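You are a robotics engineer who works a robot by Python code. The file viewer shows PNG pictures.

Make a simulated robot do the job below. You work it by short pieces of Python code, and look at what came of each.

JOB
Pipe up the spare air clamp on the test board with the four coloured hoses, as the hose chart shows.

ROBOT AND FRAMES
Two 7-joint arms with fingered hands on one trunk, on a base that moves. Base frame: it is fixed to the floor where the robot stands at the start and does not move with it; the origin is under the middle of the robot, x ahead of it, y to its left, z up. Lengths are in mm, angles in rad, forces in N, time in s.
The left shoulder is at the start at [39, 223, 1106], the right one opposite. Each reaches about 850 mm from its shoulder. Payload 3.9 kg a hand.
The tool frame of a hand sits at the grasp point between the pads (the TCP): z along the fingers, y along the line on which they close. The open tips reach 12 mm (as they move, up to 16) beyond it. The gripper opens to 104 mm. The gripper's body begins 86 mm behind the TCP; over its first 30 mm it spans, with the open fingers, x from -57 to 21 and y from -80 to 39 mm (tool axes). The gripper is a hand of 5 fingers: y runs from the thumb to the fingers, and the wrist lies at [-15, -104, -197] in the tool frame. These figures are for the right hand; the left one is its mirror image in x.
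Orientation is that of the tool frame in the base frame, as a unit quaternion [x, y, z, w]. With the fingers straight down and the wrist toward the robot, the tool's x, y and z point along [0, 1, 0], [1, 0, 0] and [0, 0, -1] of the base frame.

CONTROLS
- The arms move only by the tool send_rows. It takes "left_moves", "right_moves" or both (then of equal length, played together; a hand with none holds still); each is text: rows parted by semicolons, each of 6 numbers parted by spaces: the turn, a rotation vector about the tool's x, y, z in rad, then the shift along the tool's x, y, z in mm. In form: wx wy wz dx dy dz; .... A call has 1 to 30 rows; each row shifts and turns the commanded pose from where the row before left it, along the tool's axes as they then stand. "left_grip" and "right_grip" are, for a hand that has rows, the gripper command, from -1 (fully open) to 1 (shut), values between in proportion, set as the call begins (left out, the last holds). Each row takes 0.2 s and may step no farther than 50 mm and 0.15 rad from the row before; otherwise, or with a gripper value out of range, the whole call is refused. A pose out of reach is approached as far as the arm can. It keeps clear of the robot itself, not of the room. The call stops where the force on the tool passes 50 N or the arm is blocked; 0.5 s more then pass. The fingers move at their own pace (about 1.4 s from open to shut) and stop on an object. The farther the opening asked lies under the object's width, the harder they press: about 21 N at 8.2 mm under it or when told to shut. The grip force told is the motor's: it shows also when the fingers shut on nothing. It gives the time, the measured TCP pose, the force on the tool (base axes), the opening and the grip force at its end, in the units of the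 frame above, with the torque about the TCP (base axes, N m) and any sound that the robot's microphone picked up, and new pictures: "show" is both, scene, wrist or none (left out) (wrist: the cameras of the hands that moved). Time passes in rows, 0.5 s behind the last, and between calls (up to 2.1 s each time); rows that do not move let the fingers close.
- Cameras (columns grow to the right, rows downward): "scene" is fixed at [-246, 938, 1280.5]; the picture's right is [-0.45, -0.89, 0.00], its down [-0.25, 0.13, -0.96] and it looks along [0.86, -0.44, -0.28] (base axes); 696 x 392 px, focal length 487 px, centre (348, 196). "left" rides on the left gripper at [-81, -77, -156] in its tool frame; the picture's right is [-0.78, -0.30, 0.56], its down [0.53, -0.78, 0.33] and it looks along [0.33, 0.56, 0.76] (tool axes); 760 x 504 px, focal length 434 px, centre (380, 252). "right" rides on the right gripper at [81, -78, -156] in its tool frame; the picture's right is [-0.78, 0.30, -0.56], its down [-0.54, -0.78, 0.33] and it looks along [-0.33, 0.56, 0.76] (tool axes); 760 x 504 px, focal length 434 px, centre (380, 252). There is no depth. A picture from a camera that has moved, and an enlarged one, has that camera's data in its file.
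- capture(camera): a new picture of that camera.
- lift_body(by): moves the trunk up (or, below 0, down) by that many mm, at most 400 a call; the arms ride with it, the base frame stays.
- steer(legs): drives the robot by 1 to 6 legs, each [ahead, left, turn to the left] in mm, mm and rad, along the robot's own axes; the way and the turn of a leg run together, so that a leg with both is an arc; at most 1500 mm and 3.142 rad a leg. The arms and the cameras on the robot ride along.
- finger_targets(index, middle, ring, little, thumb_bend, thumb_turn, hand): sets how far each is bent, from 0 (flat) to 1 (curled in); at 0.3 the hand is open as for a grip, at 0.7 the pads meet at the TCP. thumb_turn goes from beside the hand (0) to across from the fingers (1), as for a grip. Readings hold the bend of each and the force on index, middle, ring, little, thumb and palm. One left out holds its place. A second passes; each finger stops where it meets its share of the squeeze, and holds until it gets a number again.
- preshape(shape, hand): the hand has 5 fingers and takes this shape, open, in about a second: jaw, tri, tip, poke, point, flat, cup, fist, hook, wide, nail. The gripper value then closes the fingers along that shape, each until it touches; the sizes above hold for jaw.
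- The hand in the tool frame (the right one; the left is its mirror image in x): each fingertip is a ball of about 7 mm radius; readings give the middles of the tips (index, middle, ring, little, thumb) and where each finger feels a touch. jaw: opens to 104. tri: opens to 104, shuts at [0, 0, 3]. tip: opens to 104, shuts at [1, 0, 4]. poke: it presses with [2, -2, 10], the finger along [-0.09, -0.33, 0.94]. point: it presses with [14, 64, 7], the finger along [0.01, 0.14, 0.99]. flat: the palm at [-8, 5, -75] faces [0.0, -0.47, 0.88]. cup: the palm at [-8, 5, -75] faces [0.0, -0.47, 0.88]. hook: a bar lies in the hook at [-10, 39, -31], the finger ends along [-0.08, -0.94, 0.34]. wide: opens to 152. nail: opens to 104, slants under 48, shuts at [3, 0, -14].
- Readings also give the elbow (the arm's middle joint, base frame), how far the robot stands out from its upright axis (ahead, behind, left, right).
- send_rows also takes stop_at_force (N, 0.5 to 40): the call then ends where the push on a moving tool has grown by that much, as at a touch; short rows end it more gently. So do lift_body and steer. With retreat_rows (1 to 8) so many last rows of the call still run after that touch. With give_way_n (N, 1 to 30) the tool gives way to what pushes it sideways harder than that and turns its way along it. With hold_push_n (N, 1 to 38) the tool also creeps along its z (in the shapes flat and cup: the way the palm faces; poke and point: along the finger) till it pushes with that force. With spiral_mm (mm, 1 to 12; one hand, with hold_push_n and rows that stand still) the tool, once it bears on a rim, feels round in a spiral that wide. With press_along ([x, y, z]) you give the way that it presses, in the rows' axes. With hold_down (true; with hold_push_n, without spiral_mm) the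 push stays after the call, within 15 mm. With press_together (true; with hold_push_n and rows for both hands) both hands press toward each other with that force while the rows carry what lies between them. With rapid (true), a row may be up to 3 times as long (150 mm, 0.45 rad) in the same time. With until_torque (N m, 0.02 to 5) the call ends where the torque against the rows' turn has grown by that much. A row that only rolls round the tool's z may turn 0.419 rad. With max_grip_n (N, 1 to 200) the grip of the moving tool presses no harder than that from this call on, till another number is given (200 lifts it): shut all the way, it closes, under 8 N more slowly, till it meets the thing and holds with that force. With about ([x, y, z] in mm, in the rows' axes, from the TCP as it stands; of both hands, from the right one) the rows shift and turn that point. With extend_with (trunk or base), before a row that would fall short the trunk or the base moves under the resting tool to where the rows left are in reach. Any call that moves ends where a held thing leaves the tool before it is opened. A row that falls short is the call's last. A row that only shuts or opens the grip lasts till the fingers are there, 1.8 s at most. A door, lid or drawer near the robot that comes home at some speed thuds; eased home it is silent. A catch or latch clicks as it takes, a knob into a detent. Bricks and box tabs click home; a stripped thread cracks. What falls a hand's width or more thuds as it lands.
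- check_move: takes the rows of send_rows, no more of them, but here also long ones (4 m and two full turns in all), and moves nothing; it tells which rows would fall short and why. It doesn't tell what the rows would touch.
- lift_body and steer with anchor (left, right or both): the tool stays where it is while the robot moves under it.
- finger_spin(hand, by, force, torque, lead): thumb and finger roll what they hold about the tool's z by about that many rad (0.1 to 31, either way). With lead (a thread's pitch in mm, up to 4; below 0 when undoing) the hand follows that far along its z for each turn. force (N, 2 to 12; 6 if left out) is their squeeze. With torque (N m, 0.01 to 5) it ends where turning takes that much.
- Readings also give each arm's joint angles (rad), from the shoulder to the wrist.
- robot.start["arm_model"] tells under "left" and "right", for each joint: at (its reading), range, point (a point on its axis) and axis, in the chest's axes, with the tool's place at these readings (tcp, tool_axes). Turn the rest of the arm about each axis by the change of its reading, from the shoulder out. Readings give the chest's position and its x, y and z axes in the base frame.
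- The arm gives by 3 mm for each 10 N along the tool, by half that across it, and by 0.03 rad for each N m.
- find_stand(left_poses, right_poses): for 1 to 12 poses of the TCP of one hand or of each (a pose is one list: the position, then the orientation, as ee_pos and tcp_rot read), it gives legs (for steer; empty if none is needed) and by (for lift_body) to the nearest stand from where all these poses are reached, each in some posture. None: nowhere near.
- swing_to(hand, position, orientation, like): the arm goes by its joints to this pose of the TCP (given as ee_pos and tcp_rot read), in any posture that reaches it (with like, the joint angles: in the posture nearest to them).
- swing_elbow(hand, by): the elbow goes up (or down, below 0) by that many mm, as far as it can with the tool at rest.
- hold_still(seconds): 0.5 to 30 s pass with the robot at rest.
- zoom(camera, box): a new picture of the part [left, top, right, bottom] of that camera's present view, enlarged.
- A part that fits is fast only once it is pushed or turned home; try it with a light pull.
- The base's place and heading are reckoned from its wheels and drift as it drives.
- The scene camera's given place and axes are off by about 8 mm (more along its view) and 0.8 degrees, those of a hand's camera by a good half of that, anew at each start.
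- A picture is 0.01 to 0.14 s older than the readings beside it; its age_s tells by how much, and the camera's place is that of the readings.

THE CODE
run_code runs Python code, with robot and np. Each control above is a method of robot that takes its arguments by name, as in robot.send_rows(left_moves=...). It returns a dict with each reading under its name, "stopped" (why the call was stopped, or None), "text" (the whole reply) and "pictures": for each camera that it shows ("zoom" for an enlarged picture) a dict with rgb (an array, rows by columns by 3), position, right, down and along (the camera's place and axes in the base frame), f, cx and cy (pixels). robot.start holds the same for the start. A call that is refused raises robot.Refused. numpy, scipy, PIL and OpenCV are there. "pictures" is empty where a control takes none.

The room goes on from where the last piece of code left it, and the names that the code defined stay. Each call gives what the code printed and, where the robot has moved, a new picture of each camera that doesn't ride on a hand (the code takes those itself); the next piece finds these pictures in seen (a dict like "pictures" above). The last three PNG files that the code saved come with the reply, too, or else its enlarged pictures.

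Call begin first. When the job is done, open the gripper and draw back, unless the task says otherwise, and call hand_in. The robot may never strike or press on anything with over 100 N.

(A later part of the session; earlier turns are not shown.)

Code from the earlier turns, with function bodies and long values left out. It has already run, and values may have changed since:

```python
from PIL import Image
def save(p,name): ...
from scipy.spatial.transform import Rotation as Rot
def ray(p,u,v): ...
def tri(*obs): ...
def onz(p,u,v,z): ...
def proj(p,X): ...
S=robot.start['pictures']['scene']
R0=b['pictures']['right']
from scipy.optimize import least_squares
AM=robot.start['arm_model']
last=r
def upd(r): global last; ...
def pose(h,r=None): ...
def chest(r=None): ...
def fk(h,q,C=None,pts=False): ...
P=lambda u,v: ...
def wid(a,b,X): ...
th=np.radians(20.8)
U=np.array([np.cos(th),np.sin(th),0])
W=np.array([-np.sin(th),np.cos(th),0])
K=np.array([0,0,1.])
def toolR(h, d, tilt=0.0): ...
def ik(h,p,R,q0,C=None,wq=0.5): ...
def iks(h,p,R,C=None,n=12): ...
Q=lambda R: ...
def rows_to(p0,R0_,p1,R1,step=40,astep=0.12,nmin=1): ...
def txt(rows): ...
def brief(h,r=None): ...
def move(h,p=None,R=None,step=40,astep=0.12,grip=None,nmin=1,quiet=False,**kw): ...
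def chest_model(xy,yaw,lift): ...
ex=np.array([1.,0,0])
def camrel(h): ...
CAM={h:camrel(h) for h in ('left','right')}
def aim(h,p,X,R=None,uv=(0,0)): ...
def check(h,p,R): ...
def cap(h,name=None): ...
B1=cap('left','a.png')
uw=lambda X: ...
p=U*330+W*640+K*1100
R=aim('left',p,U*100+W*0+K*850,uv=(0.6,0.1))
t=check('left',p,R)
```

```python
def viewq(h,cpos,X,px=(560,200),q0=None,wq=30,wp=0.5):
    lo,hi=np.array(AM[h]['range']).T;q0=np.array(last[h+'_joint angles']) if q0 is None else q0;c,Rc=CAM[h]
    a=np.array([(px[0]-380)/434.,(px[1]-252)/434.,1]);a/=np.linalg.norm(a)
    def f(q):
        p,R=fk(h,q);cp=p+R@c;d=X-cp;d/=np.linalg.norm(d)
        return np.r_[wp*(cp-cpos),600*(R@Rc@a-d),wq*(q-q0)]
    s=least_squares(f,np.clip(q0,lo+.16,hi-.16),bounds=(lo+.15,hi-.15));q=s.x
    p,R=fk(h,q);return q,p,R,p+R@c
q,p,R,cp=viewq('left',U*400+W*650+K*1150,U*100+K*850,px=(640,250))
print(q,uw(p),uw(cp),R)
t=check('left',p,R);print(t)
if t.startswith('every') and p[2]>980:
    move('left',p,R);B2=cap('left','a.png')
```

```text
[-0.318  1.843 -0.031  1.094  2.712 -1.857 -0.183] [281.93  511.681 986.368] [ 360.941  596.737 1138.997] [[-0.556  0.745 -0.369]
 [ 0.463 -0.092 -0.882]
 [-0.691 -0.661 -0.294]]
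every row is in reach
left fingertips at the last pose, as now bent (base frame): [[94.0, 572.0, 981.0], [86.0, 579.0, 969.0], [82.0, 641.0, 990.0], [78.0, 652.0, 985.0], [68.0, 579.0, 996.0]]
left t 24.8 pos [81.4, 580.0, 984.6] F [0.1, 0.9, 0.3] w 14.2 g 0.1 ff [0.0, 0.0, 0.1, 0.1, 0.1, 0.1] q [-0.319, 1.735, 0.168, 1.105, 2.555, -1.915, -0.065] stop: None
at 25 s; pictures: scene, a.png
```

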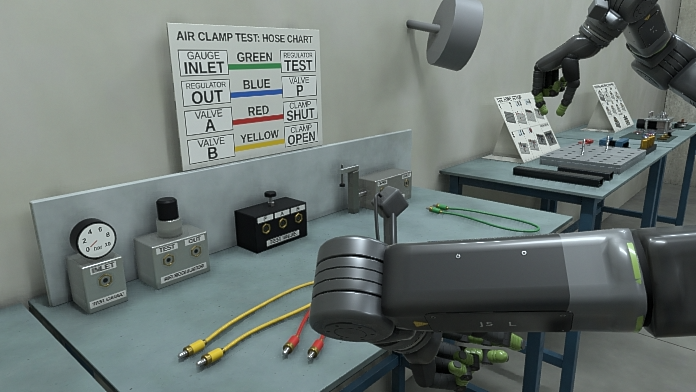

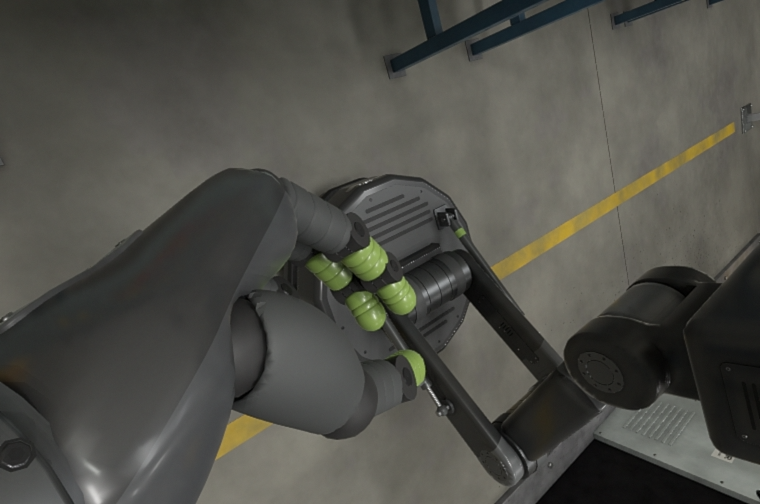

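```python
def onplane(p,u,v,n,c):
    o,d=ray(p,u,v);return o+d*(c-o@n)/(d@n)
for u,v in [(565,350),(600,372),(630,290),(686,328),(720,285),(712,445),(760,250)]:
    print(u,v,[uw(onplane(B2,u,v,W,c)).round(0) for c in (-100,0,100,150)])
print(proj(B2,U*500+K*850),uw(onz(B2,0,160,0)))
lo,hi=np.array(AM['right']['range']).T
for lift in (0,-60):
  for u0 in (250,300):
    C=chest_model((u0,0),0,lift)
    for w in (-550,-450,-350,-250,-150):
        p=np.array([950,w,896.]);R=toolR('right',ex,0.15)
        q,e=ik('right',p,R,np.array([1.3,0.6,-0.8,0.9,0,-1.3,1.6]),C,wq=0.05)
        print(lift,u0,w,round(e,1),q.round(2),fk('right',q,C,True)[2][3].round(0))
```

```text
565 350 [array([-179., -100.,  608.]), array([-101.,    0.,  684.]), array([-24., 100., 760.]), array([ 15., 150., 798.])]
600 372 [array([-211., -100.,  679.]), array([-129.,    0.,  745.]), array([-46., 100., 811.]), array([ -5., 150., 844.])]
630 290 [array([ -16., -100.,  764.]), array([ 39.,   0., 818.]), array([ 93., 100., 871.]), array([120., 150., 898.])]
686 328 [array([ -73., -100.,  844.]), array([-11.,   0., 886.]), array([ 52., 100., 928.]), array([ 83., 150., 950.])]
720 285 [array([  11., -100.,  896.]), array([ 61.,   0., 931.]), array([112., 100., 965.]), array([137., 150., 983.])]
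712 445 [array([-299., -100.,  862.]), array([-204.,    0.,  902.]), array([-109.,  100.,  941.]), array([-62., 150., 961.])]
760 250 [array([  69., -100.,  945.]), array([111.,   0., 973.]), array([ 153.,  100., 1000.]), array([ 175.,  150., 1014.])]
[603.183 -63.626] [528.273 674.224   0.   ]
0 250 -550 20.7 [ 1.6   0.4  -0.91  0.13  0.33 -1.25  1.42] [ 597. -335. 1096.]
0 250 -450 0.0 [ 1.54  0.28 -0.71  0.27  0.11 -1.45  1.53] [ 606. -302. 1080.]
0 250 -350 0.0 [ 1.45  0.21 -0.73  0.54  0.1  -1.68  1.68] [ 607. -279. 1050.]
0 250 -250 0.0 [ 1.48  0.03 -0.75  0.46  0.08 -1.74  1.8 ] [ 613. -218. 1058.]
0 250 -150 9.2 [ 1.63 -0.22 -1.37  0.13  0.7  -1.63  1.95] [ 604. -133. 1097.]
0 300 -550 0.0 [ 1.38  0.58 -0.67  0.65  0.2  -1.54  1.44] [ 611. -393. 1040.]
0 300 -450 0.0 [ 1.29  0.52 -0.69  0.93  0.19 -1.78  1.6 ] [ 614. -375. 1013.]
0 300 -350 0.0 [ 1.27  0.38 -0.71  1.03  0.15 -1.93  1.73] [ 629. -332. 1000.]
0 300 -250 0.0 [ 1.46  0.3  -1.17  0.99  0.56 -1.96  2.06] [ 651. -304. 1046.]
0 300 -150 0.0 [ 1.53  0.07 -1.28  0.81  0.65 -1.96  2.17] [ 664. -227. 1064.]
-60 250 -550 2.6 [ 1.81  0.41 -0.98  0.13  0.38 -1.36  1.34] [ 620. -338. 1064.]
-60 250 -450 0.0 [ 1.59  0.42 -0.7   0.69  0.15 -1.75  1.5 ] [ 615. -347. 1001.]
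-60 250 -350 0.0 [ 1.56  0.3  -0.71  0.81  0.12 -1.92  1.63] [ 627. -308.  988.]
-60 250 -250 0.0 [ 1.68  0.2  -1.08  0.77  0.47 -1.96  1.89] [ 638. -269. 1019.]
-60 250 -150 0.0 [ 1.66 -0.13 -0.74  0.5   0.06 -1.95  1.86] [ 636. -167. 1021.]
-60 300 -550 0.0 [ 1.5   0.67 -0.65  0.87  0.23 -1.74  1.39] [ 623. -418.  984.]
-60 300 -450 0.0 [ 1.44  0.58 -0.66  1.1   0.21 -1.96  1.54] [ 634. -393.  963.]
-60 300 -350 0.0 [ 1.73  0.59 -1.33  1.19  0.79 -1.96  2.  ] [ 646. -391. 1032.]
-60 300 -250 0.0 [ 1.85  0.41 -1.57  1.15  1.03 -1.96  2.22] [ 671. -336. 1066.]
-60 300 -150 0.0 [ 1.9   0.16 -1.66  1.    1.16 -1.96  2.33] [ 687. -256. 1081.]
at 25 s; pictures: none, as the robot has not moved
```

```python
for h in ('left','right'):
    p=robot.start['pictures'][h];tp,tR=pose(h,robot.start)
    CAM[h]=(tR.T@(p['position']-tp),tR.T@np.column_stack([p['right'],p['down'],p['along']]))
    print(CAM[h])
def rob(v):
    x,y,a=last['robot x, y, heading'];return np.array([x,y,0])+Rot.from_euler('z',a).apply(v)
def robd(v): return Rot.from_euler('z',last['robot x, y, heading'][2]).apply(v)
def smove(h,p,R,**kw):
    t=check(h,p,R)
    if not t.startswith('every'): print('NOT MOVED',t);return None
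    return move(h,p,R,**kw)
smove('left',rob([330,470,1150]),toolR('left',robd([0,-1,0])))
smove('right',rob([330,-330,1200]),toolR('right',robd([0.5,1,0])))
hs={'yellow':[(208,341),(235,320),(280,297),(320,282),(333,284),(328,296),(290,315),(250,333),(226,350)],
'red':[(298,335),(310,310),(335,280),(360,259),(385,253),(401,258),(395,272),(365,293),(335,315),(322,338)],
'blue':[(387,281),(400,260),(420,245),(440,241),(451,249),(445,261),(420,273),(407,287)],
'green':[(447,209),(480,212),(520,220),(538,228),(528,232),(495,226),(465,216),(440,212)]}
for k,v in hs.items():
    X=np.array([uw(onz(S,a,b,854)) for a,b in v]);print(k,X[:,:2].round(0).tolist(),np.linalg.norm(np.diff(X,axis=0),axis=1).sum())
for lift in (0,):
  for yaw in (-0.3,-0.55,-0.8):
    C=chest_model((200,0),yaw,lift)
    for w in (150,250,350,450):
        p=np.array([950,w,896.]);R=toolR('left',ex,0.15)
        q,e=ik('left',p,R,np.array([1.3,0.6,0.8,0.9,0,1.3,-1.6]),C,wq=0.05)
        print(lift,yaw,w,round(e,1),q.round(2),fk('left',q,C,True)[2][3].round(0))
```

```text
(array([ -80.4,  -77.3, -155.4]), array([[-0.778,  0.533,  0.333],
       [-0.295, -0.778,  0.555],
       [ 0.555,  0.333,  0.762]]))
(array([  82.621,  -77.621, -156.274]), array([[-0.775, -0.535, -0.335],
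       [ 0.295, -0.776,  0.557],
       [-0.558,  0.333,  0.76 ]]))
left t 27.6 pos [137.5, 556.2, 1152.1] F [-0.6, -0.4, 0.9] w 14.2 g 0.0 ff [0.0, 0.0, 0.0, 0.0, 0.0, 0.0] q [0.297, 1.529, 0.747, 1.895, 1.628, -1.859, 0.311] stop: None
right t 30.6 pos [428.0, -189.0, 1199.4] F [-0.2, 0.6, 0.2] w 15.4 g 0.1 ff [0.0, 0.0, 0.0, 0.0, 0.1, 0.0] q [2.688, 1.189, -1.614, 2.068, -1.435, 2.012, -1.906] stop: None
yellow [[711.0, 617.0], [733.0, 552.0], [739.0, 448.0], [729.0, 355.0], [704.0, 345.0], [677.0, 386.0], [677.0, 479.0], [682.0, 559.0], [670.0, 612.0]] 570.4988233642407
red [[620.0, 512.0], [664.0, 444.0], [713.0, 329.0], [744.0, 218.0], [725.0, 154.0], [681.0, 153.0], [647.0, 220.0], [634.0, 331.0], [620.0, 427.0], [586.0, 492.0]] 788.4260820758357
blue [[634.0, 264.0], [676.0, 163.0], [693.0, 61.0], [672.0, 7.0], [627.0, 34.0], [601.0, 102.0], [607.0, 189.0], [590.0, 258.0]] 554.5554465275059
green [[794.0, -225.0], [709.0, -263.0], [596.0, -272.0], [534.0, -241.0], [541.0, -195.0], [624.0, -181.0], [723.0, -203.0], [793.0, -187.0]] 578.9774198762882
0 -0.3 150 0.0 [ 1.65 -0.17  1.61  0.44  0.89  1.44 -1.44] [ 604.   72. 1099.]
0 -0.3 250 0.0 [ 1.66 -0.12  1.63  0.69  0.92  1.25 -1.67] [ 609.   85. 1102.]
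0 -0.3 350 0.0 [ 1.68  0.04  1.69  0.7   0.9   1.14 -1.81] [ 624.  136. 1108.]
0 -0.3 450 0.0 [ 1.68  0.3   1.73  0.5   0.87  1.11 -1.86] [ 630.  221. 1107.]
0 -0.55 150 0.0 [ 1.66 -0.15  1.61  1.01  0.96  1.24 -1.71] [ 612.  -27. 1101.]
0 -0.55 250 0.0 [ 1.71 -0.02  1.7   1.1   0.93  1.07 -1.88] [ 636.   10. 1116.]
0 -0.55 350 0.0 [ 1.77  0.19  1.8   1.07  0.85  0.93 -1.99] [ 661.   72. 1135.]
0 -0.55 450 0.0 [ 1.8   0.44  1.86  0.91  0.78  0.88 -2.06] [ 675.  155. 1140.]
0 -0.8 150 0.0 [ 1.72  0.03  1.7   1.3   0.93  1.06 -1.86] [ 635.  -87. 1120.]
0 -0.8 250 0.0 [ 1.84  0.22  1.82  1.33  0.82  0.86 -1.98] [ 669.  -32. 1155.]
0 -0.8 350 0.0 [ 1.96  0.47  1.9   1.26  0.64  0.72 -2.03] [ 696.   48. 1182.]
0 -0.8 450 0.0 [ 2.02  0.74  1.9   1.06  0.57  0.7  -2.11] [ 707.  136. 1179.]
at 31 s; pictures: scene
```

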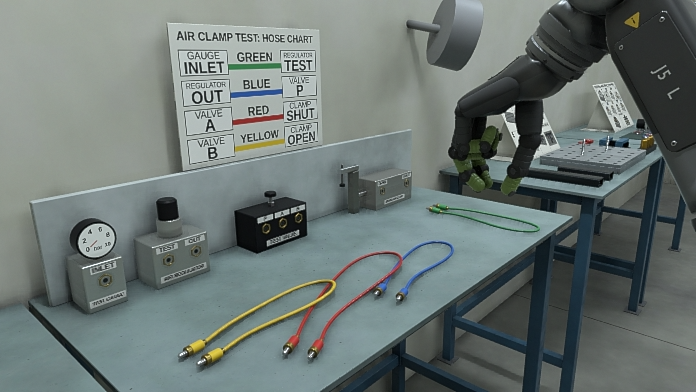

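```python
def ikpath(h,q,p1,R1,C,n=8):
    p0,R0_=fk(h,q,C);rv=Rot.from_matrix(R0_.T@R1).as_rotvec()
    for i in range(1,n+1):
        q,e=ik(h,p0+(p1-p0)*i/n,R0_@Rot.from_rotvec(rv*i/n).as_matrix(),q,C,wq=0.3)
    return q,e
for yaw in (-0.3,-0.55,-0.8):
    C=chest_model((200,0),yaw,0)
    for w in (150,250,350,450):
        p=np.array([950,w,896.]);R=toolR('left',ex,0.15)
        q,e=ikpath('left',np.array(last['left_joint angles']),p,R,C)
        print(yaw,w,round(e,1),q.round(2),fk('left',q,C,True)[2][3].round(0))
```

```text
-0.3 150 82.8 [-1.1   2.52  0.9   1.24  1.46 -1.48  2.45] [ 604.  296. 1195.]
-0.3 250 40.3 [-1.1   2.52  0.74  1.07  1.52 -1.41  2.29] [ 605.  297. 1192.]
-0.3 350 15.7 [-1.1   2.52  0.51  0.88  1.7  -1.27  2.08] [ 604.  301. 1189.]
-0.3 450 14.0 [-1.1   2.52  0.14  0.72  2.05 -1.07  1.83] [ 603.  307. 1185.]
-0.55 150 0.0 [-1.1   2.48  0.65  1.01  1.63 -1.52  2.38] [ 666.  202. 1188.]
-0.55 250 0.0 [-1.02  2.26  0.62  1.1   1.5  -1.47  2.3 ] [ 650.  275. 1187.]
-0.55 350 0.0 [ 0.98  0.97 -0.32  1.07  0.21 -1.89  1.68] [ 624.  315. 1001.]
-0.55 450 0.0 [ 0.94  1.05 -0.16  0.91  0.16 -1.71  1.5 ] [ 613.  341. 1012.]
-0.8 150 0.0 [ 1.45  1.26 -1.33  1.3   0.94 -1.96  2.34] [ 688.  256. 1086.]
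-0.8 250 0.0 [ 0.63  1.35 -0.34  1.34  0.7  -1.96  2.09] [ 654.  309. 1049.]
-0.8 350 0.0 [ 0.07  1.29  0.4   1.26  0.5  -1.88  1.81] [ 625.  338. 1023.]
-0.8 450 0.0 [-0.15  1.27  0.73  1.07  0.41 -1.7   1.58] [ 610.  353. 1023.]
at 31 s; pictures: none, as the robot has not moved
```

```python
def drive(u,w,yaw,**kw):
    x,y,a=last['robot x, y, heading'];T=U*u+W*w
    d=Rot.from_euler('z',-a).apply([T[0]-x,T[1]-y,0]);da=th+yaw-a;legs=[]
    if np.linalg.norm(d)>3:legs.append([float(d[0]),float(d[1]),0])
    if abs(da)>0.02:legs.append([0,0,float(da)])
    r=upd(robot.steer(legs=legs,**kw));x,y,a=r['robot x, y, heading'];print('base',uw(np.array([x,y,0])).round(0),round(a-th,3),r['stopped'],r['stands out']);return r
B=lambda u,w,z: U*u+W*w+K*z
drive(130,-560,-0.55)
smove('left',B(760,-200,1050),toolR('left',U,0.15))
G1=cap('left','a.png')
```

```text
base [ 133. -553.    0.] -0.559 None [384.0, 405.0, 612.0, 587.0]
NOT MOVED left hand would fall short: row 7, 8, 9, 10, 11 (row 7: joint 1, 6 at its end (1 is at the shoulder); short by 4.0 mm and 0.052 rad; another posture of the arm reaches the last pose; with extend_with the robot looks for a place from which the rows are in reach)
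left fingertips at the last pose, as now bent (base frame): [[785.0, 98.0, 1047.0], [769.0, 93.0, 1045.0], [754.0, 64.0, 1101.0], [743.0, 59.0, 1106.0], [788.0, 67.0, 1047.0]]
at 35 s; pictures: scene, a.png
```

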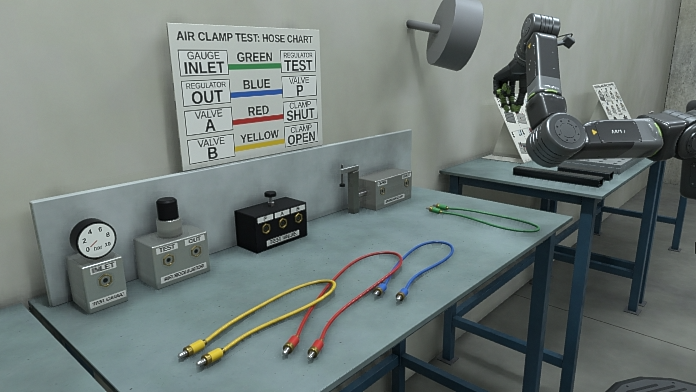

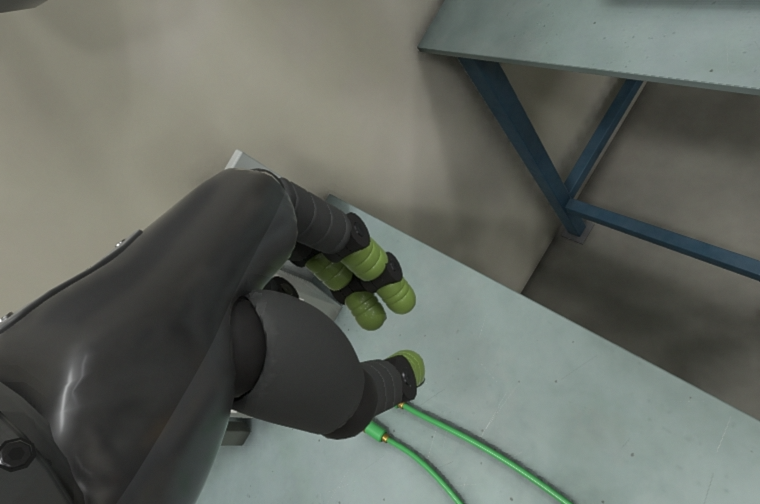

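```python
def scan(h,p,R,C=None,j3s=(-2.0,-1.6,-1.2,-0.8,-0.4,0,0.4),show=True):
    lo,hi=np.array(AM[h]['range']).T;out=[]
    for j3 in j3s:
        q0=np.array([1.2,0.9,j3,1.1,-j3*0.8,-1.7,1.8]) if h=='left' else np.array([1.2,0.9,j3,1.1,-j3*0.8,-1.7,1.8])
        def f(q):
            a,B_=fk(h,q,C);return np.r_[a-p,300*Rot.from_matrix(B_@R.T).as_rotvec(),100*(q[2]-j3)]
        s=least_squares(f,q0,bounds=(lo-.3,hi+.3));q=s.x;pts=fk(h,q,C,True)[2]
        m=np.minimum(q-lo,hi-q).min();e=np.linalg.norm(s.fun[:6]);out.append((q,e,m,pts[3]))
        if show:print(round(e,1),q.round(2),'margin',round(m,2),'elbow',uw(pts[3]).round(0))
    return out
print(last['left_joint angles'],uw(pose('left')[0]))
for P_ in (B(760,-200,1050),B(830,-200,860)):
    scan('left',P_,toolR('left',U,0.15));print()
```

```text
[0.293, 1.529, 0.744, 1.892, 1.628, -1.859, 0.307] [ 659.213 -330.747 1151.4  ]
0.0 [ 2.45  1.46 -2.    1.62  0.97 -2.15  2.01] margin -0.15 elbow [ 488. -133. 1139.]
0.0 [ 2.09  1.47 -1.6   1.62  0.92 -2.19  1.98] margin -0.18 elbow [ 492. -135. 1129.]
0.0 [ 1.72  1.47 -1.2   1.62  0.87 -2.22  1.95] margin -0.21 elbow [ 495. -138. 1118.]
0.0 [ 1.37  1.44 -0.8   1.62  0.79 -2.26  1.91] margin -0.25 elbow [ 500. -142. 1105.]
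2.5 [ 1.06  1.38 -0.41  1.62  0.67 -2.31  1.82] margin -0.3 elbow [ 507. -150. 1083.]
16.6 [ 0.78  1.35 -0.08  1.66  0.59 -2.31  1.76] margin -0.3 elbow [ 502. -148. 1063.]
0.0 [ 1.06  0.64  0.4   1.62 -0.82 -2.24  0.76] margin -0.24 elbow [ 574. -331.  976.]

0.0 [ 1.86  1.34 -2.    1.35  1.06 -1.61  2.23] margin 0.4 elbow [ 524. -166. 1118.]
0.0 [ 1.55  1.36 -1.6   1.35  0.96 -1.67  2.19] margin 0.34 elbow [ 521. -163. 1097.]
0.0 [ 1.23  1.35 -1.2   1.35  0.87 -1.73  2.15] margin 0.28 elbow [ 519. -163. 1076.]
0.0 [ 0.94  1.3  -0.8   1.35  0.75 -1.8   2.08] margin 0.21 elbow [ 516. -165. 1051.]
0.0 [ 0.7   1.19 -0.4   1.35  0.55 -1.88  1.96] margin 0.12 elbow [ 514. -176. 1013.]
0.0 [ 0.6   0.96  0.    1.35  0.17 -1.97  1.71] margin 0.04 elbow [ 514. -215.  954.]
0.0 [ 0.7   0.62  0.4   1.35 -0.43 -1.92  1.31] margin 0.09 elbow [ 522. -305.  903.]
at 35 s; pictures: none, as the robot has not moved
```

```python
r=upd(robot.lift_body(by=60));print(r['chest position'],r['chest axes'])
Pt=B(800,-190,1000);Rt=toolR('left',U,0.25)
o=scan('left',Pt,Rt,j3s=(-2.0,-1.6,-1.2,-0.8))
scan('left',B(830,-200,860),toolR('left',U,0.2),j3s=(-2.0,-1.6,-1.2,-0.8))
if o[1][2]>0.05:
    r=upd(robot.swing_to(hand='left',position=list(Pt),orientation=Q(Rt),like=list(o[1][0])));brief('left')
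    G1=cap('left','a.png')
```

```text
[299.2, -464.4, 1170.1] [[0.9793, -0.1981, -0.0419], [0.1982, 0.9802, -0.0006], [0.0412, -0.0077, 0.9991]]
0.0 [ 2.05  1.46 -2.    1.55  0.96 -1.78  2.23] margin 0.23 elbow [ 483. -129. 1185.]
0.0 [ 1.69  1.47 -1.6   1.55  0.91 -1.81  2.2 ] margin 0.19 elbow [ 483. -129. 1173.]
0.0 [ 1.33  1.46 -1.2   1.55  0.87 -1.84  2.17] margin 0.16 elbow [ 484. -129. 1162.]
0.0 [ 0.98  1.44 -0.8   1.55  0.81 -1.88  2.14] margin 0.12 elbow [ 485. -131. 1147.]
0.0 [ 1.63  1.27 -2.    1.29  1.05 -1.44  2.36] margin 0.57 elbow [ 527. -175. 1164.]
0.0 [ 1.34  1.29 -1.6   1.29  0.94 -1.51  2.31] margin 0.49 elbow [ 520. -169. 1140.]
0.0 [ 1.05  1.28 -1.2   1.29  0.83 -1.58  2.26] margin 0.42 elbow [ 514. -167. 1116.]
0.0 [ 0.78  1.22 -0.8   1.29  0.69 -1.66  2.18] margin 0.35 elbow [ 508. -169. 1086.]
left t 40.8 pos [813.7, 107.9, 999.7] F [-0.3, 0.0, -0.7] w 14.2 g 0.1 ff [0.0, 0.0, 0.0, 0.0, 0.0, 0.0] q [1.347, 1.468, -1.236, 1.562, 0.873, -1.84, 2.187] stop: None
at 41 s; pictures: scene, a.png
```

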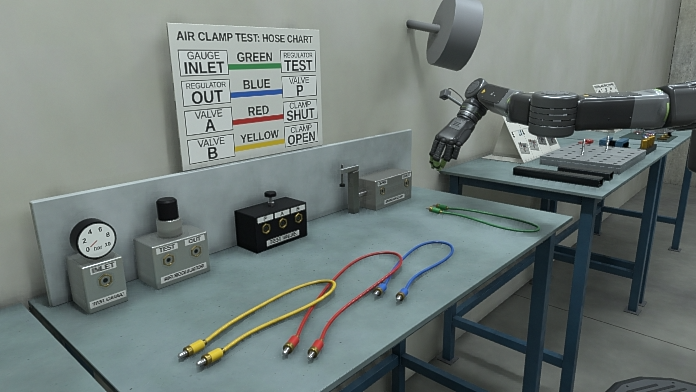

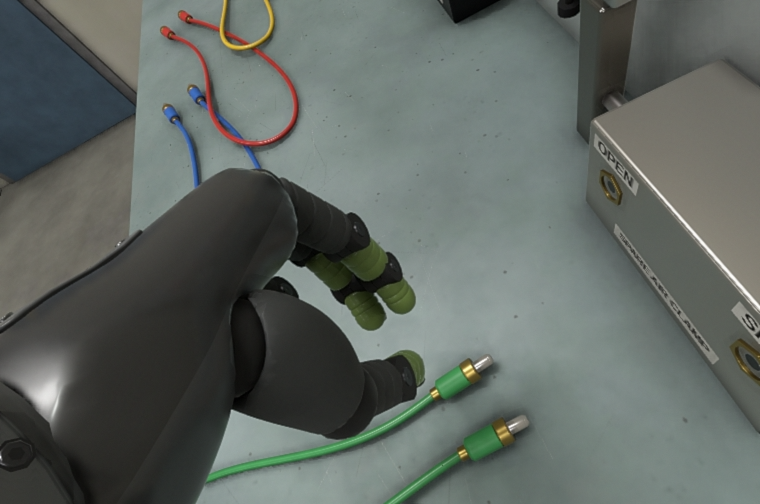

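```python
Rz=lambda a: Rot.from_euler('z',a).as_matrix()
Ra=lambda ax,a: Rot.from_rotvec(np.array(ax)*a).as_matrix()
def calib_run(h,poses):
    out=[]
    for p,R in poses:
        if smove(h,p,R,quiet=True) is None: continue
        upd(robot.hold_still(seconds=0.5));out.append(cap(h))
    return out
CL=[G1]+calib_run('left',[(B(800,-160,930),toolR('left',U,0.2)),(B(830,-200,930),Rz(-0.5)@toolR('left',U,0.2)),(B(780,-130,950),Rz(-1.0)@toolR('left',U,0.25)),
  (B(830,-110,940),Ra(U,0.3)@Rz(-0.4)@toolR('left',U,0.3)),(B(760,-220,950),Ra(U,-0.25)@toolR('left',U,0.5)),(B(800,-230,930),Rz(0.3)@toolR('left',U,0.25)),(B(850,-190,930),toolR('left',U,0.05))])
brief('left')
def mosaic(ps,name,n=3,sc=0.5):
    ims=[np.array(Image.fromarray(p['rgb']).resize((int(760*sc),int(504*sc)))) for p in ps]
    while len(ims)%n: ims.append(np.zeros_like(ims[0]))
    Image.fromarray(np.vstack([np.hstack(ims[i:i+n]) for i in range(0,len(ims),n)])).save(name)
mosaic(CL,'a.png')
```

```text
left t 55.6 pos [863.1, 125.0, 932.7] F [-0.3, 0.6, -0.4] w 14.2 g 0.1 ff [0.0, 0.0, 0.0, 0.1, 0.0, 0.0] q [1.363, 1.199, -1.339, 1.052, 0.876, -1.735, 1.963] stop: None
at 56 s; pictures: scene, a.png
```

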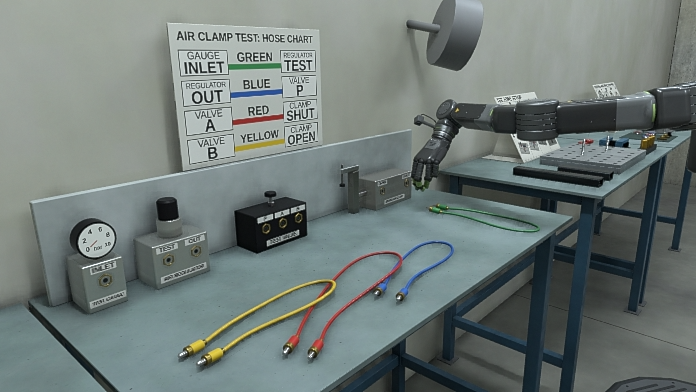

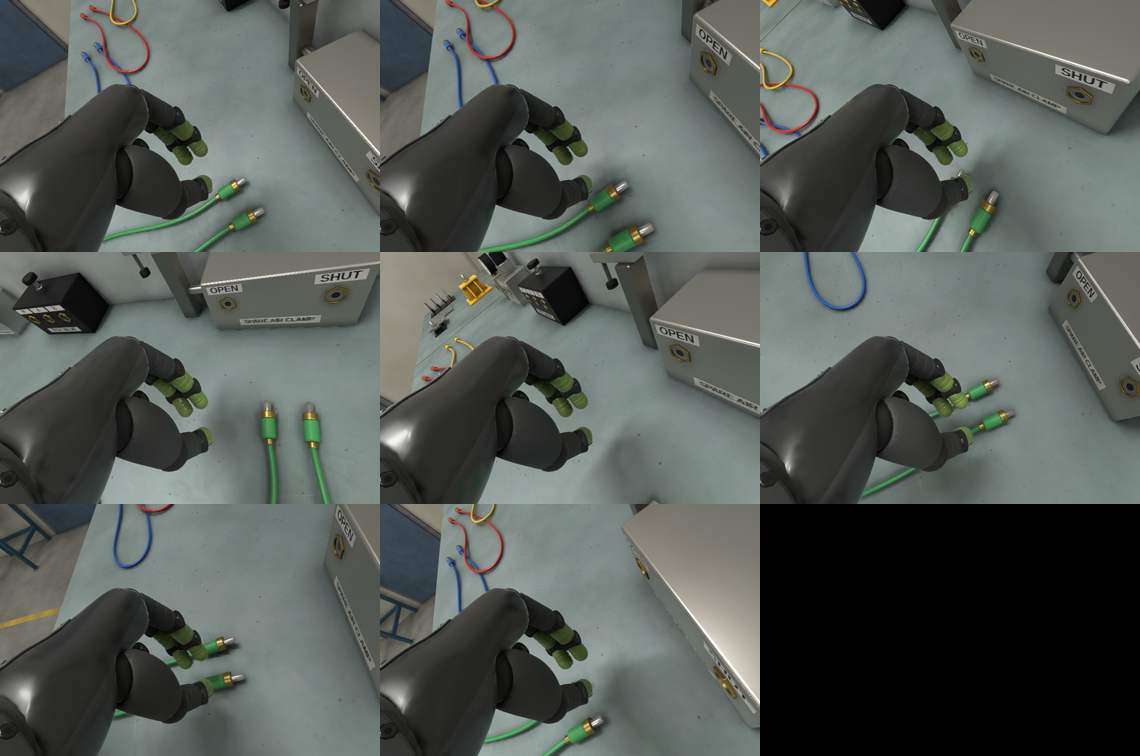

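```python
import cv2
from scipy import ndimage as ndi
from scipy.spatial import cKDTree
DEL={'left':np.zeros(6),'right':np.zeros(6),'scene':np.zeros(6)}
def corr(p,d=None):
    d=DEL[p['h']] if d is None else d
    Rc=np.column_stack([p['right'],p['down'],p['along']]);Rc=Rot.from_matrix(Rc).as_matrix()
    o=dict(p);o['position']=p['position']+Rc@d[:3];Rn=Rc@Rot.from_rotvec(d[3:6]).as_matrix()
    o['right'],o['down'],o['along']=Rn.T;return o
def specks(p,thr=0.035):
    im=p['rgb'].astype(float);g=im.mean(2)
    med=np.stack([cv2.medianBlur(p['rgb'][:,:,i].copy(),13) for i in range(3)],2).astype(float)
    m=(med[:,:,1]>med[:,:,0]*1.05)&(med[:,:,1]<med[:,:,0]*1.3)&(med[:,:,2]>med[:,:,0]*1.02)&(med[:,:,1]>70)&(med[:,:,2]<med[:,:,1]*1.05)
    m=ndi.binary_erosion(m,iterations=8)
    d=(ndi.gaussian_filter(g,4)-ndi.gaussian_filter(g,1.1))/ndi.gaussian_filter(g,4)
    pk=(d==ndi.maximum_filter(d,9))&(d>thr)&m
    out=[]
    for v,u in zip(*np.nonzero(pk)):
        du=0.5*(d[v,u-1]-d[v,u+1])/(d[v,u-1]-2*d[v,u]+d[v,u+1]);dv=0.5*(d[v-1,u]-d[v+1,u])/(d[v-1,u]-2*d[v,u]+d[v+1,u])
        out.append((u+du+.5,v+dv+.5))
    return np.array(out).reshape(-1,2)
def onzv(p,uv,z):
    d=p['along']+np.outer((uv[:,0]-p['cx'])/p['f'],p['right'])+np.outer((uv[:,1]-p['cy'])/p['f'],p['down'])
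    return p['position']+d*((z-p['position'][2])/d[:,2])[:,None]
def projv(p,X):
    d=np.atleast_2d(X)-p['position'];w=d@p['along']
    return np.column_stack([p['cx']+p['f']*(d@p['right'])/w,p['cy']+p['f']*(d@p['down'])/w])
def calibrate(ps,z0=850):
    sp=[specks(p) for p in ps]
    for i,p in enumerate(ps):
        X=onzv(p,sp[i],z0);sp[i]=sp[i][np.linalg.norm(X-p['position'],axis=1)<480]
    print([len(s) for s in sp])
    x=np.r_[np.zeros(6),z0]
    for it,(rad,tol) in enumerate([(15,2.5),(5,1.5),(2.5,1.2)]):
        Xs=[onzv(corr(p,x[:6]),s,x[6])[:,:2] for p,s in zip(ps,sp)];M=[]
        for i in range(len(ps)):
            for j in range(i):
                D=Xs[i][:,None]-Xs[j][None];a,b=np.nonzero(np.linalg.norm(D,axis=2)<rad)
                if len(a)<4: continue
                d=D[a,b];n=(np.linalg.norm(d[:,None]-d[None],axis=2)<tol);k=n.sum(1).argmax()
                if n[k].sum()>=4: M.append((i,j,a[n[k]],b[n[k]]))
        def f(x):
            cs=[corr(p,x[:6]) for p in ps]
            return np.concatenate([(projv(cs[i],onzv(cs[j],sp[j][b],x[6]))-sp[i][a]).ravel() for i,j,a,b in M]+[x[:3]/5,x[3:6]/0.008])
        s=least_squares(f,x,loss='soft_l1',x_scale=[1,1,1,.003,.003,.003,1]);x=s.x
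        print(len(M),len(s.fun)//2,x[:3],x[3:6]*1000,x[6],'med px',np.median(abs(s.fun)),np.sqrt(np.diag(np.linalg.inv(s.jac.T@s.jac))))
    return x
xl=calibrate(CL)
```

```text
[22, 32, 21, 23, 21, 57, 36, 23]
28 392 [-1.626 -0.221  1.826] [ 1.902 -7.323 -5.902] 859.396585458558 med px 0.8775162851003415 [0.369 0.344 0.276 0.001 0.001 0.001 0.219]
28 391 [-1.695 -0.495  1.673] [ 1.138 -7.187 -6.087] 859.4253283533138 med px 0.8891218575911353 [0.373 0.348 0.278 0.001 0.001 0.001 0.219]
28 377 [-0.88   0.386  2.211] [ 3.918 -8.898 -6.116] 859.2422356803463 med px 0.8578158477365889 [0.385 0.357 0.279 0.001 0.001 0.001 0.219]
at 56 s; pictures: none, as the robot has not moved
```

```python
def ba(ps,x0,sp_=0.4,sr=0.0012):
    sp=[specks(p) for p in ps]
    for i,p in enumerate(ps):
        X=onzv(p,sp[i],x0[6]);sp[i]=sp[i][np.linalg.norm(X-p['position'],axis=1)<480]
    n=len(ps);x=np.r_[x0[:7],np.zeros(6*n)]
    def cams(x):
        out=[]
        for i,p in enumerate(ps):
            c=corr(p,x[:6]);e=x[7+6*i:13+6*i];Rn=Rot.from_rotvec(e[3:]).as_matrix()
            c['position']=p['tp']+Rn@(c['position']-p['tp'])+e[:3]
            for k in ('right','down','along'):c[k]=Rn@c[k]
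            out.append(c)
        return out
    for rad in (2.2,1.0):
        cs=cams(x);Xs=[onzv(c,s,x[6])[:,:2] for c,s in zip(cs,sp)];M=[]
        for i in range(n):
            for j in range(i):
                a,b=np.nonzero(np.linalg.norm(Xs[i][:,None]-Xs[j][None],axis=2)<rad)
                if len(a)>=3:M.append((i,j,a,b))
        def f(x):
            cs=cams(x);e=x[7:].reshape(n,6)
            r=np.concatenate([(projv(cs[i],onzv(cs[j],sp[j][b],x[6]))-sp[i][a]).ravel() for i,j,a,b in M])/0.4
            r=np.sign(r)*np.sqrt(2*(np.sqrt(1+r*r)-1))
            return np.r_[r,x[:3]/5,x[3:6]/0.008,(e[:,:3]/sp_).ravel(),(e[:,3:]/sr).ravel()]
        s=least_squares(f,x,x_scale=np.r_[1,1,1,.003,.003,.003,1,np.tile([1,1,1,.003,.003,.003],n)]);x=s.x
        m=len(s.fun)-6-6*n
        print(m//2,x[:3],x[3:6]*1000,x[6],'med px',0.4*np.median(abs(s.fun[:m])),np.sqrt(np.diag(np.linalg.inv(s.jac.T@s.jac)))[:7]*[1,1,1,1000,1000,1000,1])
    print(x[7:].reshape(n,6)*[1,1,1,1000,1000,1000])
    return x[:7],cams(x)
xl2,CLc=ba(CL,xl)
```

```text
392 [-2.772 -2.655  2.074] [-4.797 -4.497 -2.776] 860.5302254149526 med px 0.05748103274882874 [0.617 0.509 0.915 1.155 1.227 1.834 0.916]
416 [-2.779 -2.697  2.138] [-4.958 -4.426 -2.794] 860.5587082369944 med px 0.058518097452598616 [0.613 0.504 0.913 1.124 1.217 1.826 0.915]
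[[ 0.519 -0.914  1.773  0.344 -1.54   1.151]
 [ 0.708 -0.602 -0.356  0.03  -0.184 -0.902]
 [-0.862  0.514 -0.051  1.214  0.512 -0.569]
 [ 0.234 -0.216 -0.749 -0.914 -0.264  2.394]
 [ 0.296  0.327 -0.537 -0.485  0.712 -0.326]
 [ 0.079  1.02   0.002  0.648 -0.315 -1.138]
 [-0.76  -0.145  0.171 -0.213  1.355  0.622]
 [-0.214  0.016 -0.254 -0.972 -0.043 -0.588]]
at 56 s; pictures: none, as the robot has not moved
```

```python
DEL['left']=xl2[:6];ZT=860.3;ZP=ZT+8.5
from PIL import ImageDraw
def shot(h,name=None): 
    c=corr(cap(h,name));return c
def zoomat(h,X,half=60,name=None,base=None):
    base=base or shot(h);u,v=proj(base,X);W_,H_=(696,392) if h=='scene' else (760,504)
    hw=half*W_/H_
    u=np.clip(u,hw,W_-hw);v=np.clip(v,half,H_-half)
    p=robot.zoom(camera=h,box=[int(u-hw),int(v-half),int(u+hw),int(v+half)])['pictures']['zoom'];p['h']=h;p['tp'],p['tR']=pose(h if h!='scene' else 'left')
    if name:save(p,name)
    return corr(p)
def ortho(c,O,a,b,size=(120,90),s=8,name=None,grid=10,lab=None):
    # picture of the plane through O: columns along a, rows along -b
    nx,ny=int(size[0]*s),int(size[1]*s);xs=(np.arange(nx)+.5)/s-size[0]/2;ys=size[1]/2-(np.arange(ny)+.5)/s
    X=O+xs[None,:,None]*a+ys[:,None,None]*b;uv=projv(c,X.reshape(-1,3)).reshape(ny,nx,2)-.5
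    im=Image.fromarray(cv2.remap(c['rgb'],uv[...,0].astype('f4'),uv[...,1].astype('f4'),cv2.INTER_CUBIC));d=ImageDraw.Draw(im)
    if grid:
        a0,b0=O@a,O@b
        gx=[g for g in np.arange(np.ceil((a0-size[0]/2)/grid)*grid,a0+size[0]/2,grid)];gy=[g for g in np.arange(np.ceil((b0-size[1]/2)/grid)*grid,b0+size[1]/2,grid)]
        for g in gx:
            x=(g-a0+size[0]/2)*s;d.text((x+2,2),'%d'%(g*(lab or 1)),fill=(255,255,0))
            for k in gy:
                y=(size[1]/2-(k-b0))*s;d.line([x-2,y,x+2,y],fill=(255,255,255));d.line([x,y-2,x,y+2],fill=(255,255,255))
        for k in gy: d.text((2,(size[1]/2-(k-b0))*s),'%d'%k,fill=(255,255,0))
    if name:im.save(name)
    return im
smove('left',B(815,-150,925),toolR('left',U,0.2));upd(robot.hold_still(seconds=0.5))
c=shot('left','a.png')
gz=zoomat('left',B(830,-200,ZP),80,'b.png',c)
ortho(gz,B(825,-200,ZP),-W,U,size=(110,100),name='c.png',lab=-1)
```

```text
left t 56.7 pos [814.7, 149.2, 923.1] F [-0.7, 0.1, 1.2] w 14.2 g 0.0 ff [0.0, 0.1, 0.1, 0.1, 0.0, 0.1] q [1.239, 1.45, -1.33, 1.386, 0.897, -1.613, 2.166] stop: None
at 57 s; pictures: scene, a.png, b.png, c.png
```

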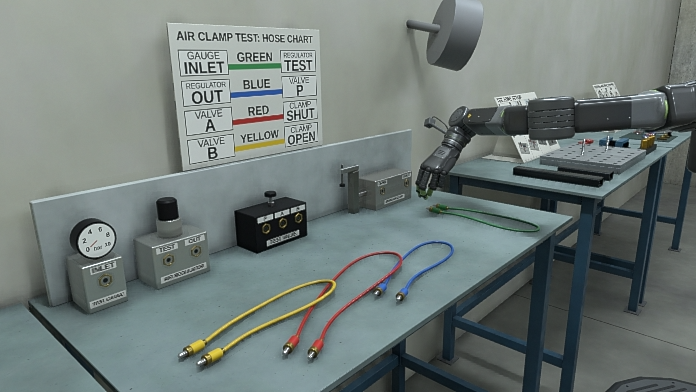

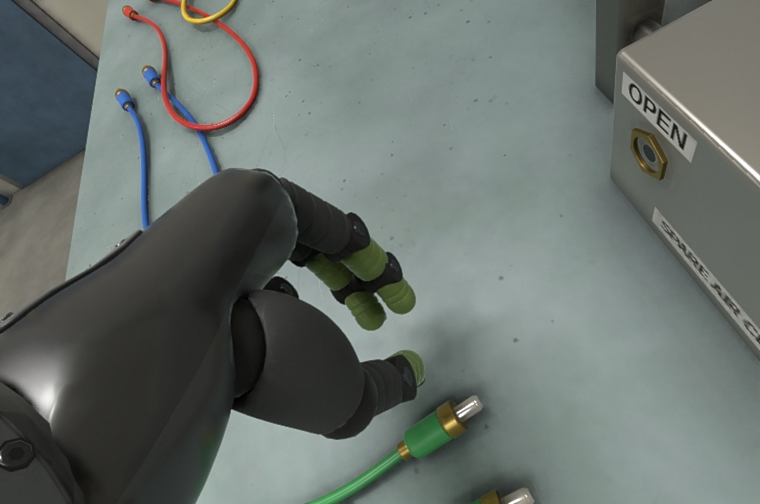

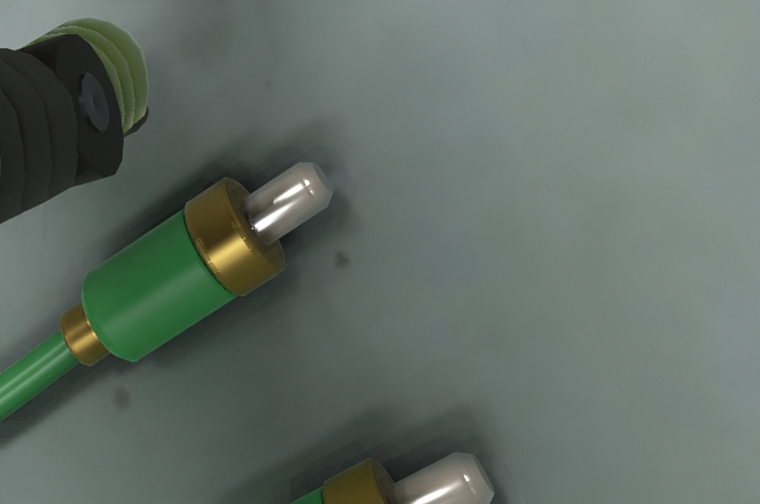

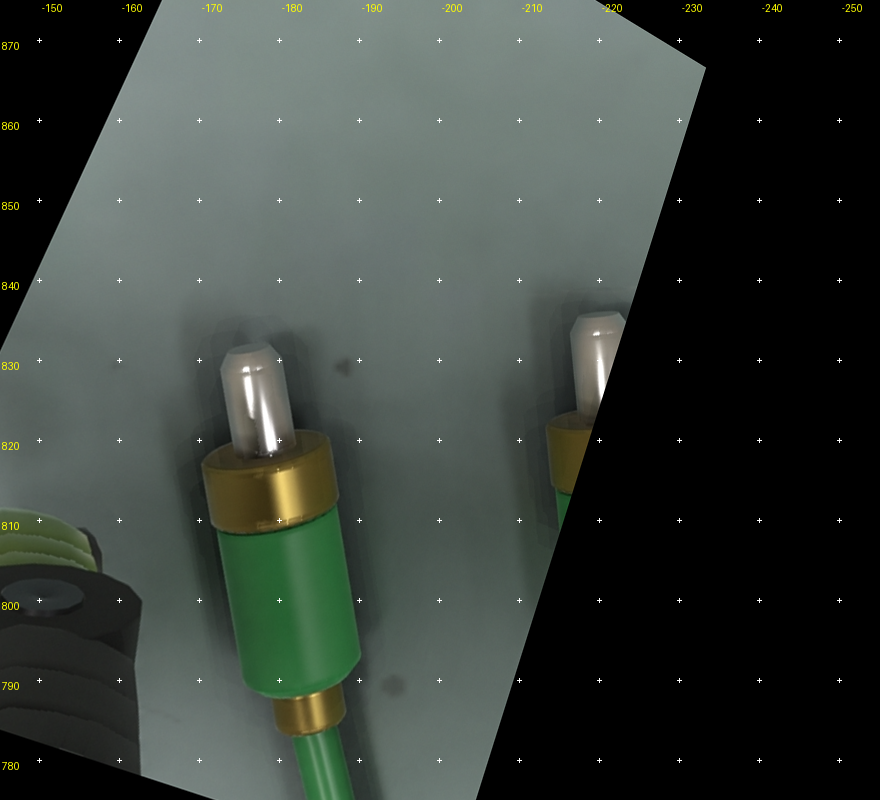

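```python
GEO=dict(rn=3.75,ln=12.5,rc=8.2,lc=20.0,rb=7.5,lb=41.0,rt=2.5,lt=2.2)
def plug_pts(c,tip,d,g=None,body=True):
    g=g or GEO;d=d/np.linalg.norm(d);P=[];T=[]
    v=c['position']-tip;vp=v-d*(v@d);D=np.linalg.norm(vp);e1=vp/D;e2=np.cross(d,e1)
    def sil(s0,s1,r,n):
        ca=r/D;sa=np.sqrt(1-ca*ca)
        for sg in (1,-1):
            for s in np.linspace(s0,s1,n):P.append(tip-d*s+r*(ca*e1+sg*sa*e2));T.append(d)
    def circ(s,r,a0,a1,n):
        for a in np.linspace(a0,a1,n):P.append(tip-d*s+r*(np.cos(a)*e1+np.sin(a)*e2));T.append(-np.sin(a)*e1+np.cos(a)*e2)
    front=(v@d+g['ln'])>0
    sil(g['lt']+.7,g['ln']-(1 if front else 4),g['rn'],10);sil(g['ln']+.7,g['lc']-.7,g['rc'],7)
    if body: sil(g['lc']+1.5,g['lb']-1,g['rb'],12)
    circ(g['lc'],g['rc'],-1.2,1.2,9);circ(g['ln'],g['rc'],-1.2,1.2,9)
    if v@d>0: circ(0,g['rt'],np.pi-1.0,np.pi+1.0,6)
    else: circ(0,g['rt'],-1,1,6)
    return np.array(P),np.array(T)
def edge_fit(cs,ptsfun,x0,prior=None,rads=(12,7,4,3),xs=None):
    x=np.array(x0,float);ims=[cv2.GaussianBlur(c['rgb'].astype('f4'),(0,0),1.0) for c in cs]
    for rad in rads:
        obs=[]
        for c,im in zip(cs,ims):
            P,T=ptsfun(c,x);uv=projv(c,P);t=projv(c,P+0.01*T)-uv;t/=np.linalg.norm(t,axis=1)[:,None];n=np.c_[-t[:,1],t[:,0]]
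            ks=np.arange(-rad-1,rad+1.01,.25);G=0
            for off in (-2,0,2):
                S_=uv[:,None]+n[:,None]*ks[None,:,None]+t[:,None]*off-.5
                G=G+cv2.remap(im,S_[...,0].astype('f4'),S_[...,1].astype('f4'),cv2.INTER_LINEAR,borderMode=cv2.BORDER_REPLICATE)/3
            gr=np.linalg.norm(G[:,8:]-G[:,:-8],axis=2);kk=ks[4:-4];sc=np.sqrt(gr)*np.exp(-.5*(kk/(rad*1.0))**2)
            k=sc.argmax(1);gm=gr[np.arange(len(k)),k];ok=(gm>8)&(k>0)&(k<len(kk)-1)
            obs.append((uv+n*kk[k][:,None],n,ok*np.minimum(1,gm/20)))
        def f(x):
            r=[((projv(c,ptsfun(c,x)[0])-o)*n).sum(1)*w for c,(o,n,w) in zip(cs,obs)]
            r=np.concatenate(r);s=max(1,rad/4);r=np.sign(r)*s*np.sqrt(np.log1p((r/s)**2))
            return np.r_[r,prior(x)] if prior else r
        s=least_squares(f,x,x_scale=xs if xs is not None else 1.0);x=s.x
    return x,np.median(abs(s.fun))
def dvec(yaw,pit): return (U*np.cos(yaw)+W*np.sin(yaw))*np.cos(pit)+K*np.sin(pit)
def overlay(c,P,name,col=(255,0,255)):
    im=Image.fromarray(c['rgb']);d=ImageDraw.Draw(im)
    for u,v in projv(c,P): d.ellipse([u-1.5,v-1.5,u+.5,v+.5],fill=col)
    if name: im.save(name)
    return im
def fit_table(c,u,w,yaw,name='a.png',rads=(14,8,4,3)):
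    pf=lambda c,x: plug_pts(c,B(x[0],x[1],ZP+x[3]),dvec(x[2],x[4]))
    x,m=edge_fit([c],pf,[u,w,yaw,0,0],prior=lambda x:[x[3]/0.1,(x[4]-0.01)/0.01],rads=rads,xs=[1,1,.03,1,.03])
    overlay(c,pf(c,x)[0],name);print('plug',x,'med',round(m,2));return B(x[0],x[1],ZP),dvec(x[2],0)
ZP=ZT+8.1
def pf(c,x): return plug_pts(c,B(x[0],x[1],ZP),dvec(x[2],0.01),dict(GEO,rn=x[3],ln=x[4],rc=x[5],lc=x[6],rb=x[7]))
x,m=edge_fit([gz],pf,[831.3,-176,0.17,3.75,12.5,8.2,20,7.5],rads=(8,4,3),xs=[1,1,.03,1,1,1,1,1]);print(x,m);overlay(gz,pf(gz,x)[0],'a.png')
print(last['left_fingertips'],last['left_bend'],last['left_gripper_width'])
for g in (0.3,0.48):
    r=upd(robot.send_rows(left_moves='0 0 0 0 0 0',left_grip=g));print(r['left_fingertips'],r['left_bend'],r['left_gripper_width'])
c=shot('left','b.png')
```

```text
[ 830.672 -176.113    0.165    3.841   12.798    8.03    20.326    7.474] 0.10166019030024892
[[-7.5, 13.4, 4.5], [9.4, 14.6, 4.0], [25.3, -7.1, -55.2], [36.0, -7.7, -61.9], [0.1, -15.9, 3.3]] [0.64, 0.64, 0.95, 0.96, 0.65, 1.0] 14.2
[[-8.5, 25.1, 4.5], [8.3, 25.3, 3.4], [25.3, -7.1, -55.2], [36.0, -7.7, -61.9], [0.6, -25.5, 3.1]] [0.56, 0.56, 0.95, 0.96, 0.57, 1.0] 33.7
[[-8.3, 19.7, 3.9], [9.2, 20.1, 3.5], [25.3, -7.9, -55.0], [36.7, -8.0, -61.9], [0.9, -19.9, 3.1]] [0.6, 0.6, 0.95, 0.96, 0.6, 1.0] 26.9
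at 59 s; pictures: scene, a.png, b.png
```

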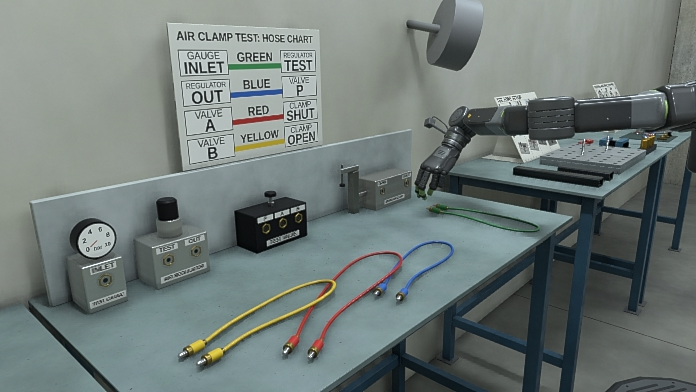

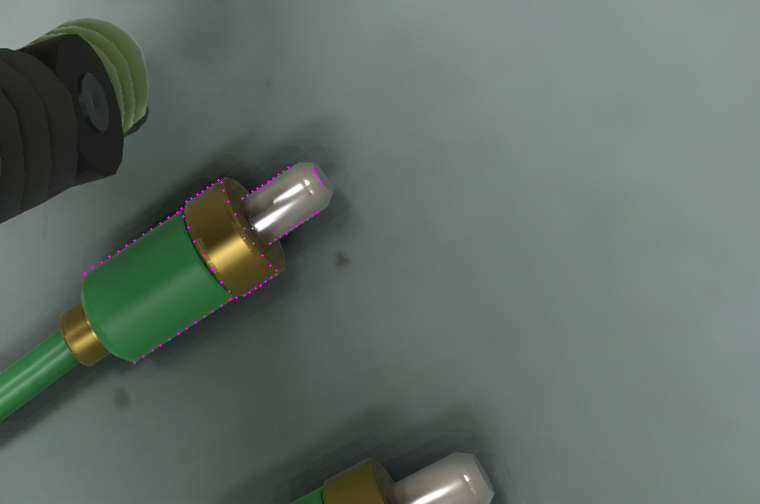

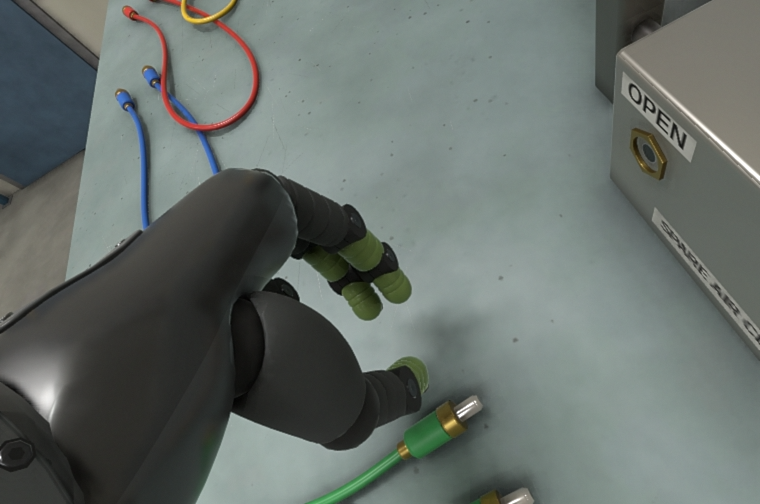

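```python
GEO=dict(rn=3.82,ln=13.3,rc=8.03,lc=20.8,rb=7.5,lb=42.0,rt=2.5,lt=2.2)
tipg,dg=fit_table(gz,831.2,-176,0.165,name=None,rads=(4,3))
TILT=0.17
def grip_pose(h,tip,d,tilt=TILT,s=31.0,hc=9.5):
    R=toolR(h,d,tilt);c=tip-d*s;c[2]=ZT+hc
    return c-R@np.array([0,0,3.9]),R
pg,Rg=grip_pose('left',tipg,dg)
smove('left',pg+K*25,Rg);upd(robot.hold_still(seconds=0.5));print(uw(pose('left')[0]),uw(pg))
move('left',pg+K*4,Rg,step=7)
move('left',pg-K*4,Rg,step=0.8,stop_at_force=3)
print(last['text'])
c=shot('left','a.png');z=zoomat('left',pg,70,'b.png',c)
```

```text
plug [ 831.043 -176.053    0.165   -0.016    0.008] med 0.17
left t 60.0 pos [811.7, 115.4, 900.0] F [0.9, 0.6, 0.6] w 28.1 g 0.1 ff [0.0, 0.0, 0.0, 0.0, 0.0, 0.1] q [1.21, 1.356, -1.326, 1.358, 0.944, -1.738, 2.351] stop: None
[ 799.59 -180.29  900.2 ] [ 799.81  -181.238  873.644]
left t 61.8 pos [812.8, 113.6, 876.2] F [0.1, 0.5, 0.5] w 28.2 g 0.1 ff [0.1, 0.1, 0.0, 0.0, 0.1, 0.0] q [1.166, 1.335, -1.339, 1.335, 0.939, -1.688, 2.381] stop: None
left t 64.2 pos [812.4, 114.2, 874.2] F [0.4, 0.6, 2.3] w 27.7 g 0.1 ff [0.0, 1.9, 0.0, 0.0, 0.0, 0.0] q [1.159, 1.335, -1.337, 1.328, 0.946, -1.682, 2.374] stop: stopped in row 9 (left hand): the force on the tool changed by as much as was asked; the commanded pose now lies on the row's line, as far along as the tool got
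time: 64.2
left_ee_pos: [812.4, 114.2, 874.2]
left_tcp_rot: [-0.261, 0.962, 0.021, 0.08]
left_force: [0.4, 0.6, 2.3]
left_wrist_torque: [0.03, 0.01, 0.0]
left_gripper_width: 27.7
left_grip_force: 0.1
left_shape: tri
left_bend: [0.6, 0.6, 0.95, 0.96, 0.59, 1.0]
left_finger forces: [0.0, 1.9, 0.0, 0.0, 0.0, 0.0]
left_fingertips: [[-8.3, 19.7, 3.9], [9.1, 20.6, 3.8], [24.6, -6.9, -54.3], [36.7, -8.0, -61.9], [-0.3, -21.5, 3.2]]
left_touch: [-, [12.2, 17.9, 12.0], -, -, -]
left_joint angles: [1.159, 1.335, -1.337, 1.328, 0.946, -1.682, 2.374]
left_elbow: [534.1, 36.8, 1136.3]
right_ee_pos: [576.5, -859.8, 1260.6]
right_tcp_rot: [0.899, 0.439, 0.0, -0.003]
right_force: [0.5, -0.8, 0.6]
right_wrist_torque: [0.06, 0.02, 0.01]
right_gripper_width: 15.4
right_grip_force: 0.2
right_shape: tip
right_bend: [0.64, 0.93, 0.95, 0.96, 0.64, 1.0]
right_finger forces: [0.0, 0.0, 0.1, 0.1, 0.0, 0.0]
right_fingertips: [[-0.2, 14.4, 3.7], [-8.9, -3.6, -47.0], [-25.0, -7.4, -54.5], [-36.0, -7.9, -61.8], [0.3, -16.3, 2.7]]
right_joint angles: [2.517, 1.176, -1.538, 2.049, -1.491, 2.009, -1.916]
right_elbow: [321.6, -997.3, 1285.6]
left joints allow a turn about the tool's z of: [1.745, -1.222]
trunk travel left (down, up): [-289.0, 103.0]
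robot x, y, heading: [320.3, -469.7, -0.195]
stands out: [453.0, 375.0, 715.0, 585.0]
chest position: [299.5, -465.7, 1174.1]
chest axes: [[0.9794, -0.1981, -0.0394], [0.1982, 0.9802, -0.0006], [0.0388, -0.0072, 0.9992]]
stopped in row 9 (left hand): the force on the tool changed by as much as was asked; the commanded pose now lies on the row's line, as far along as the tool got
at 64 s; pictures: scene, a.png, b.png
```

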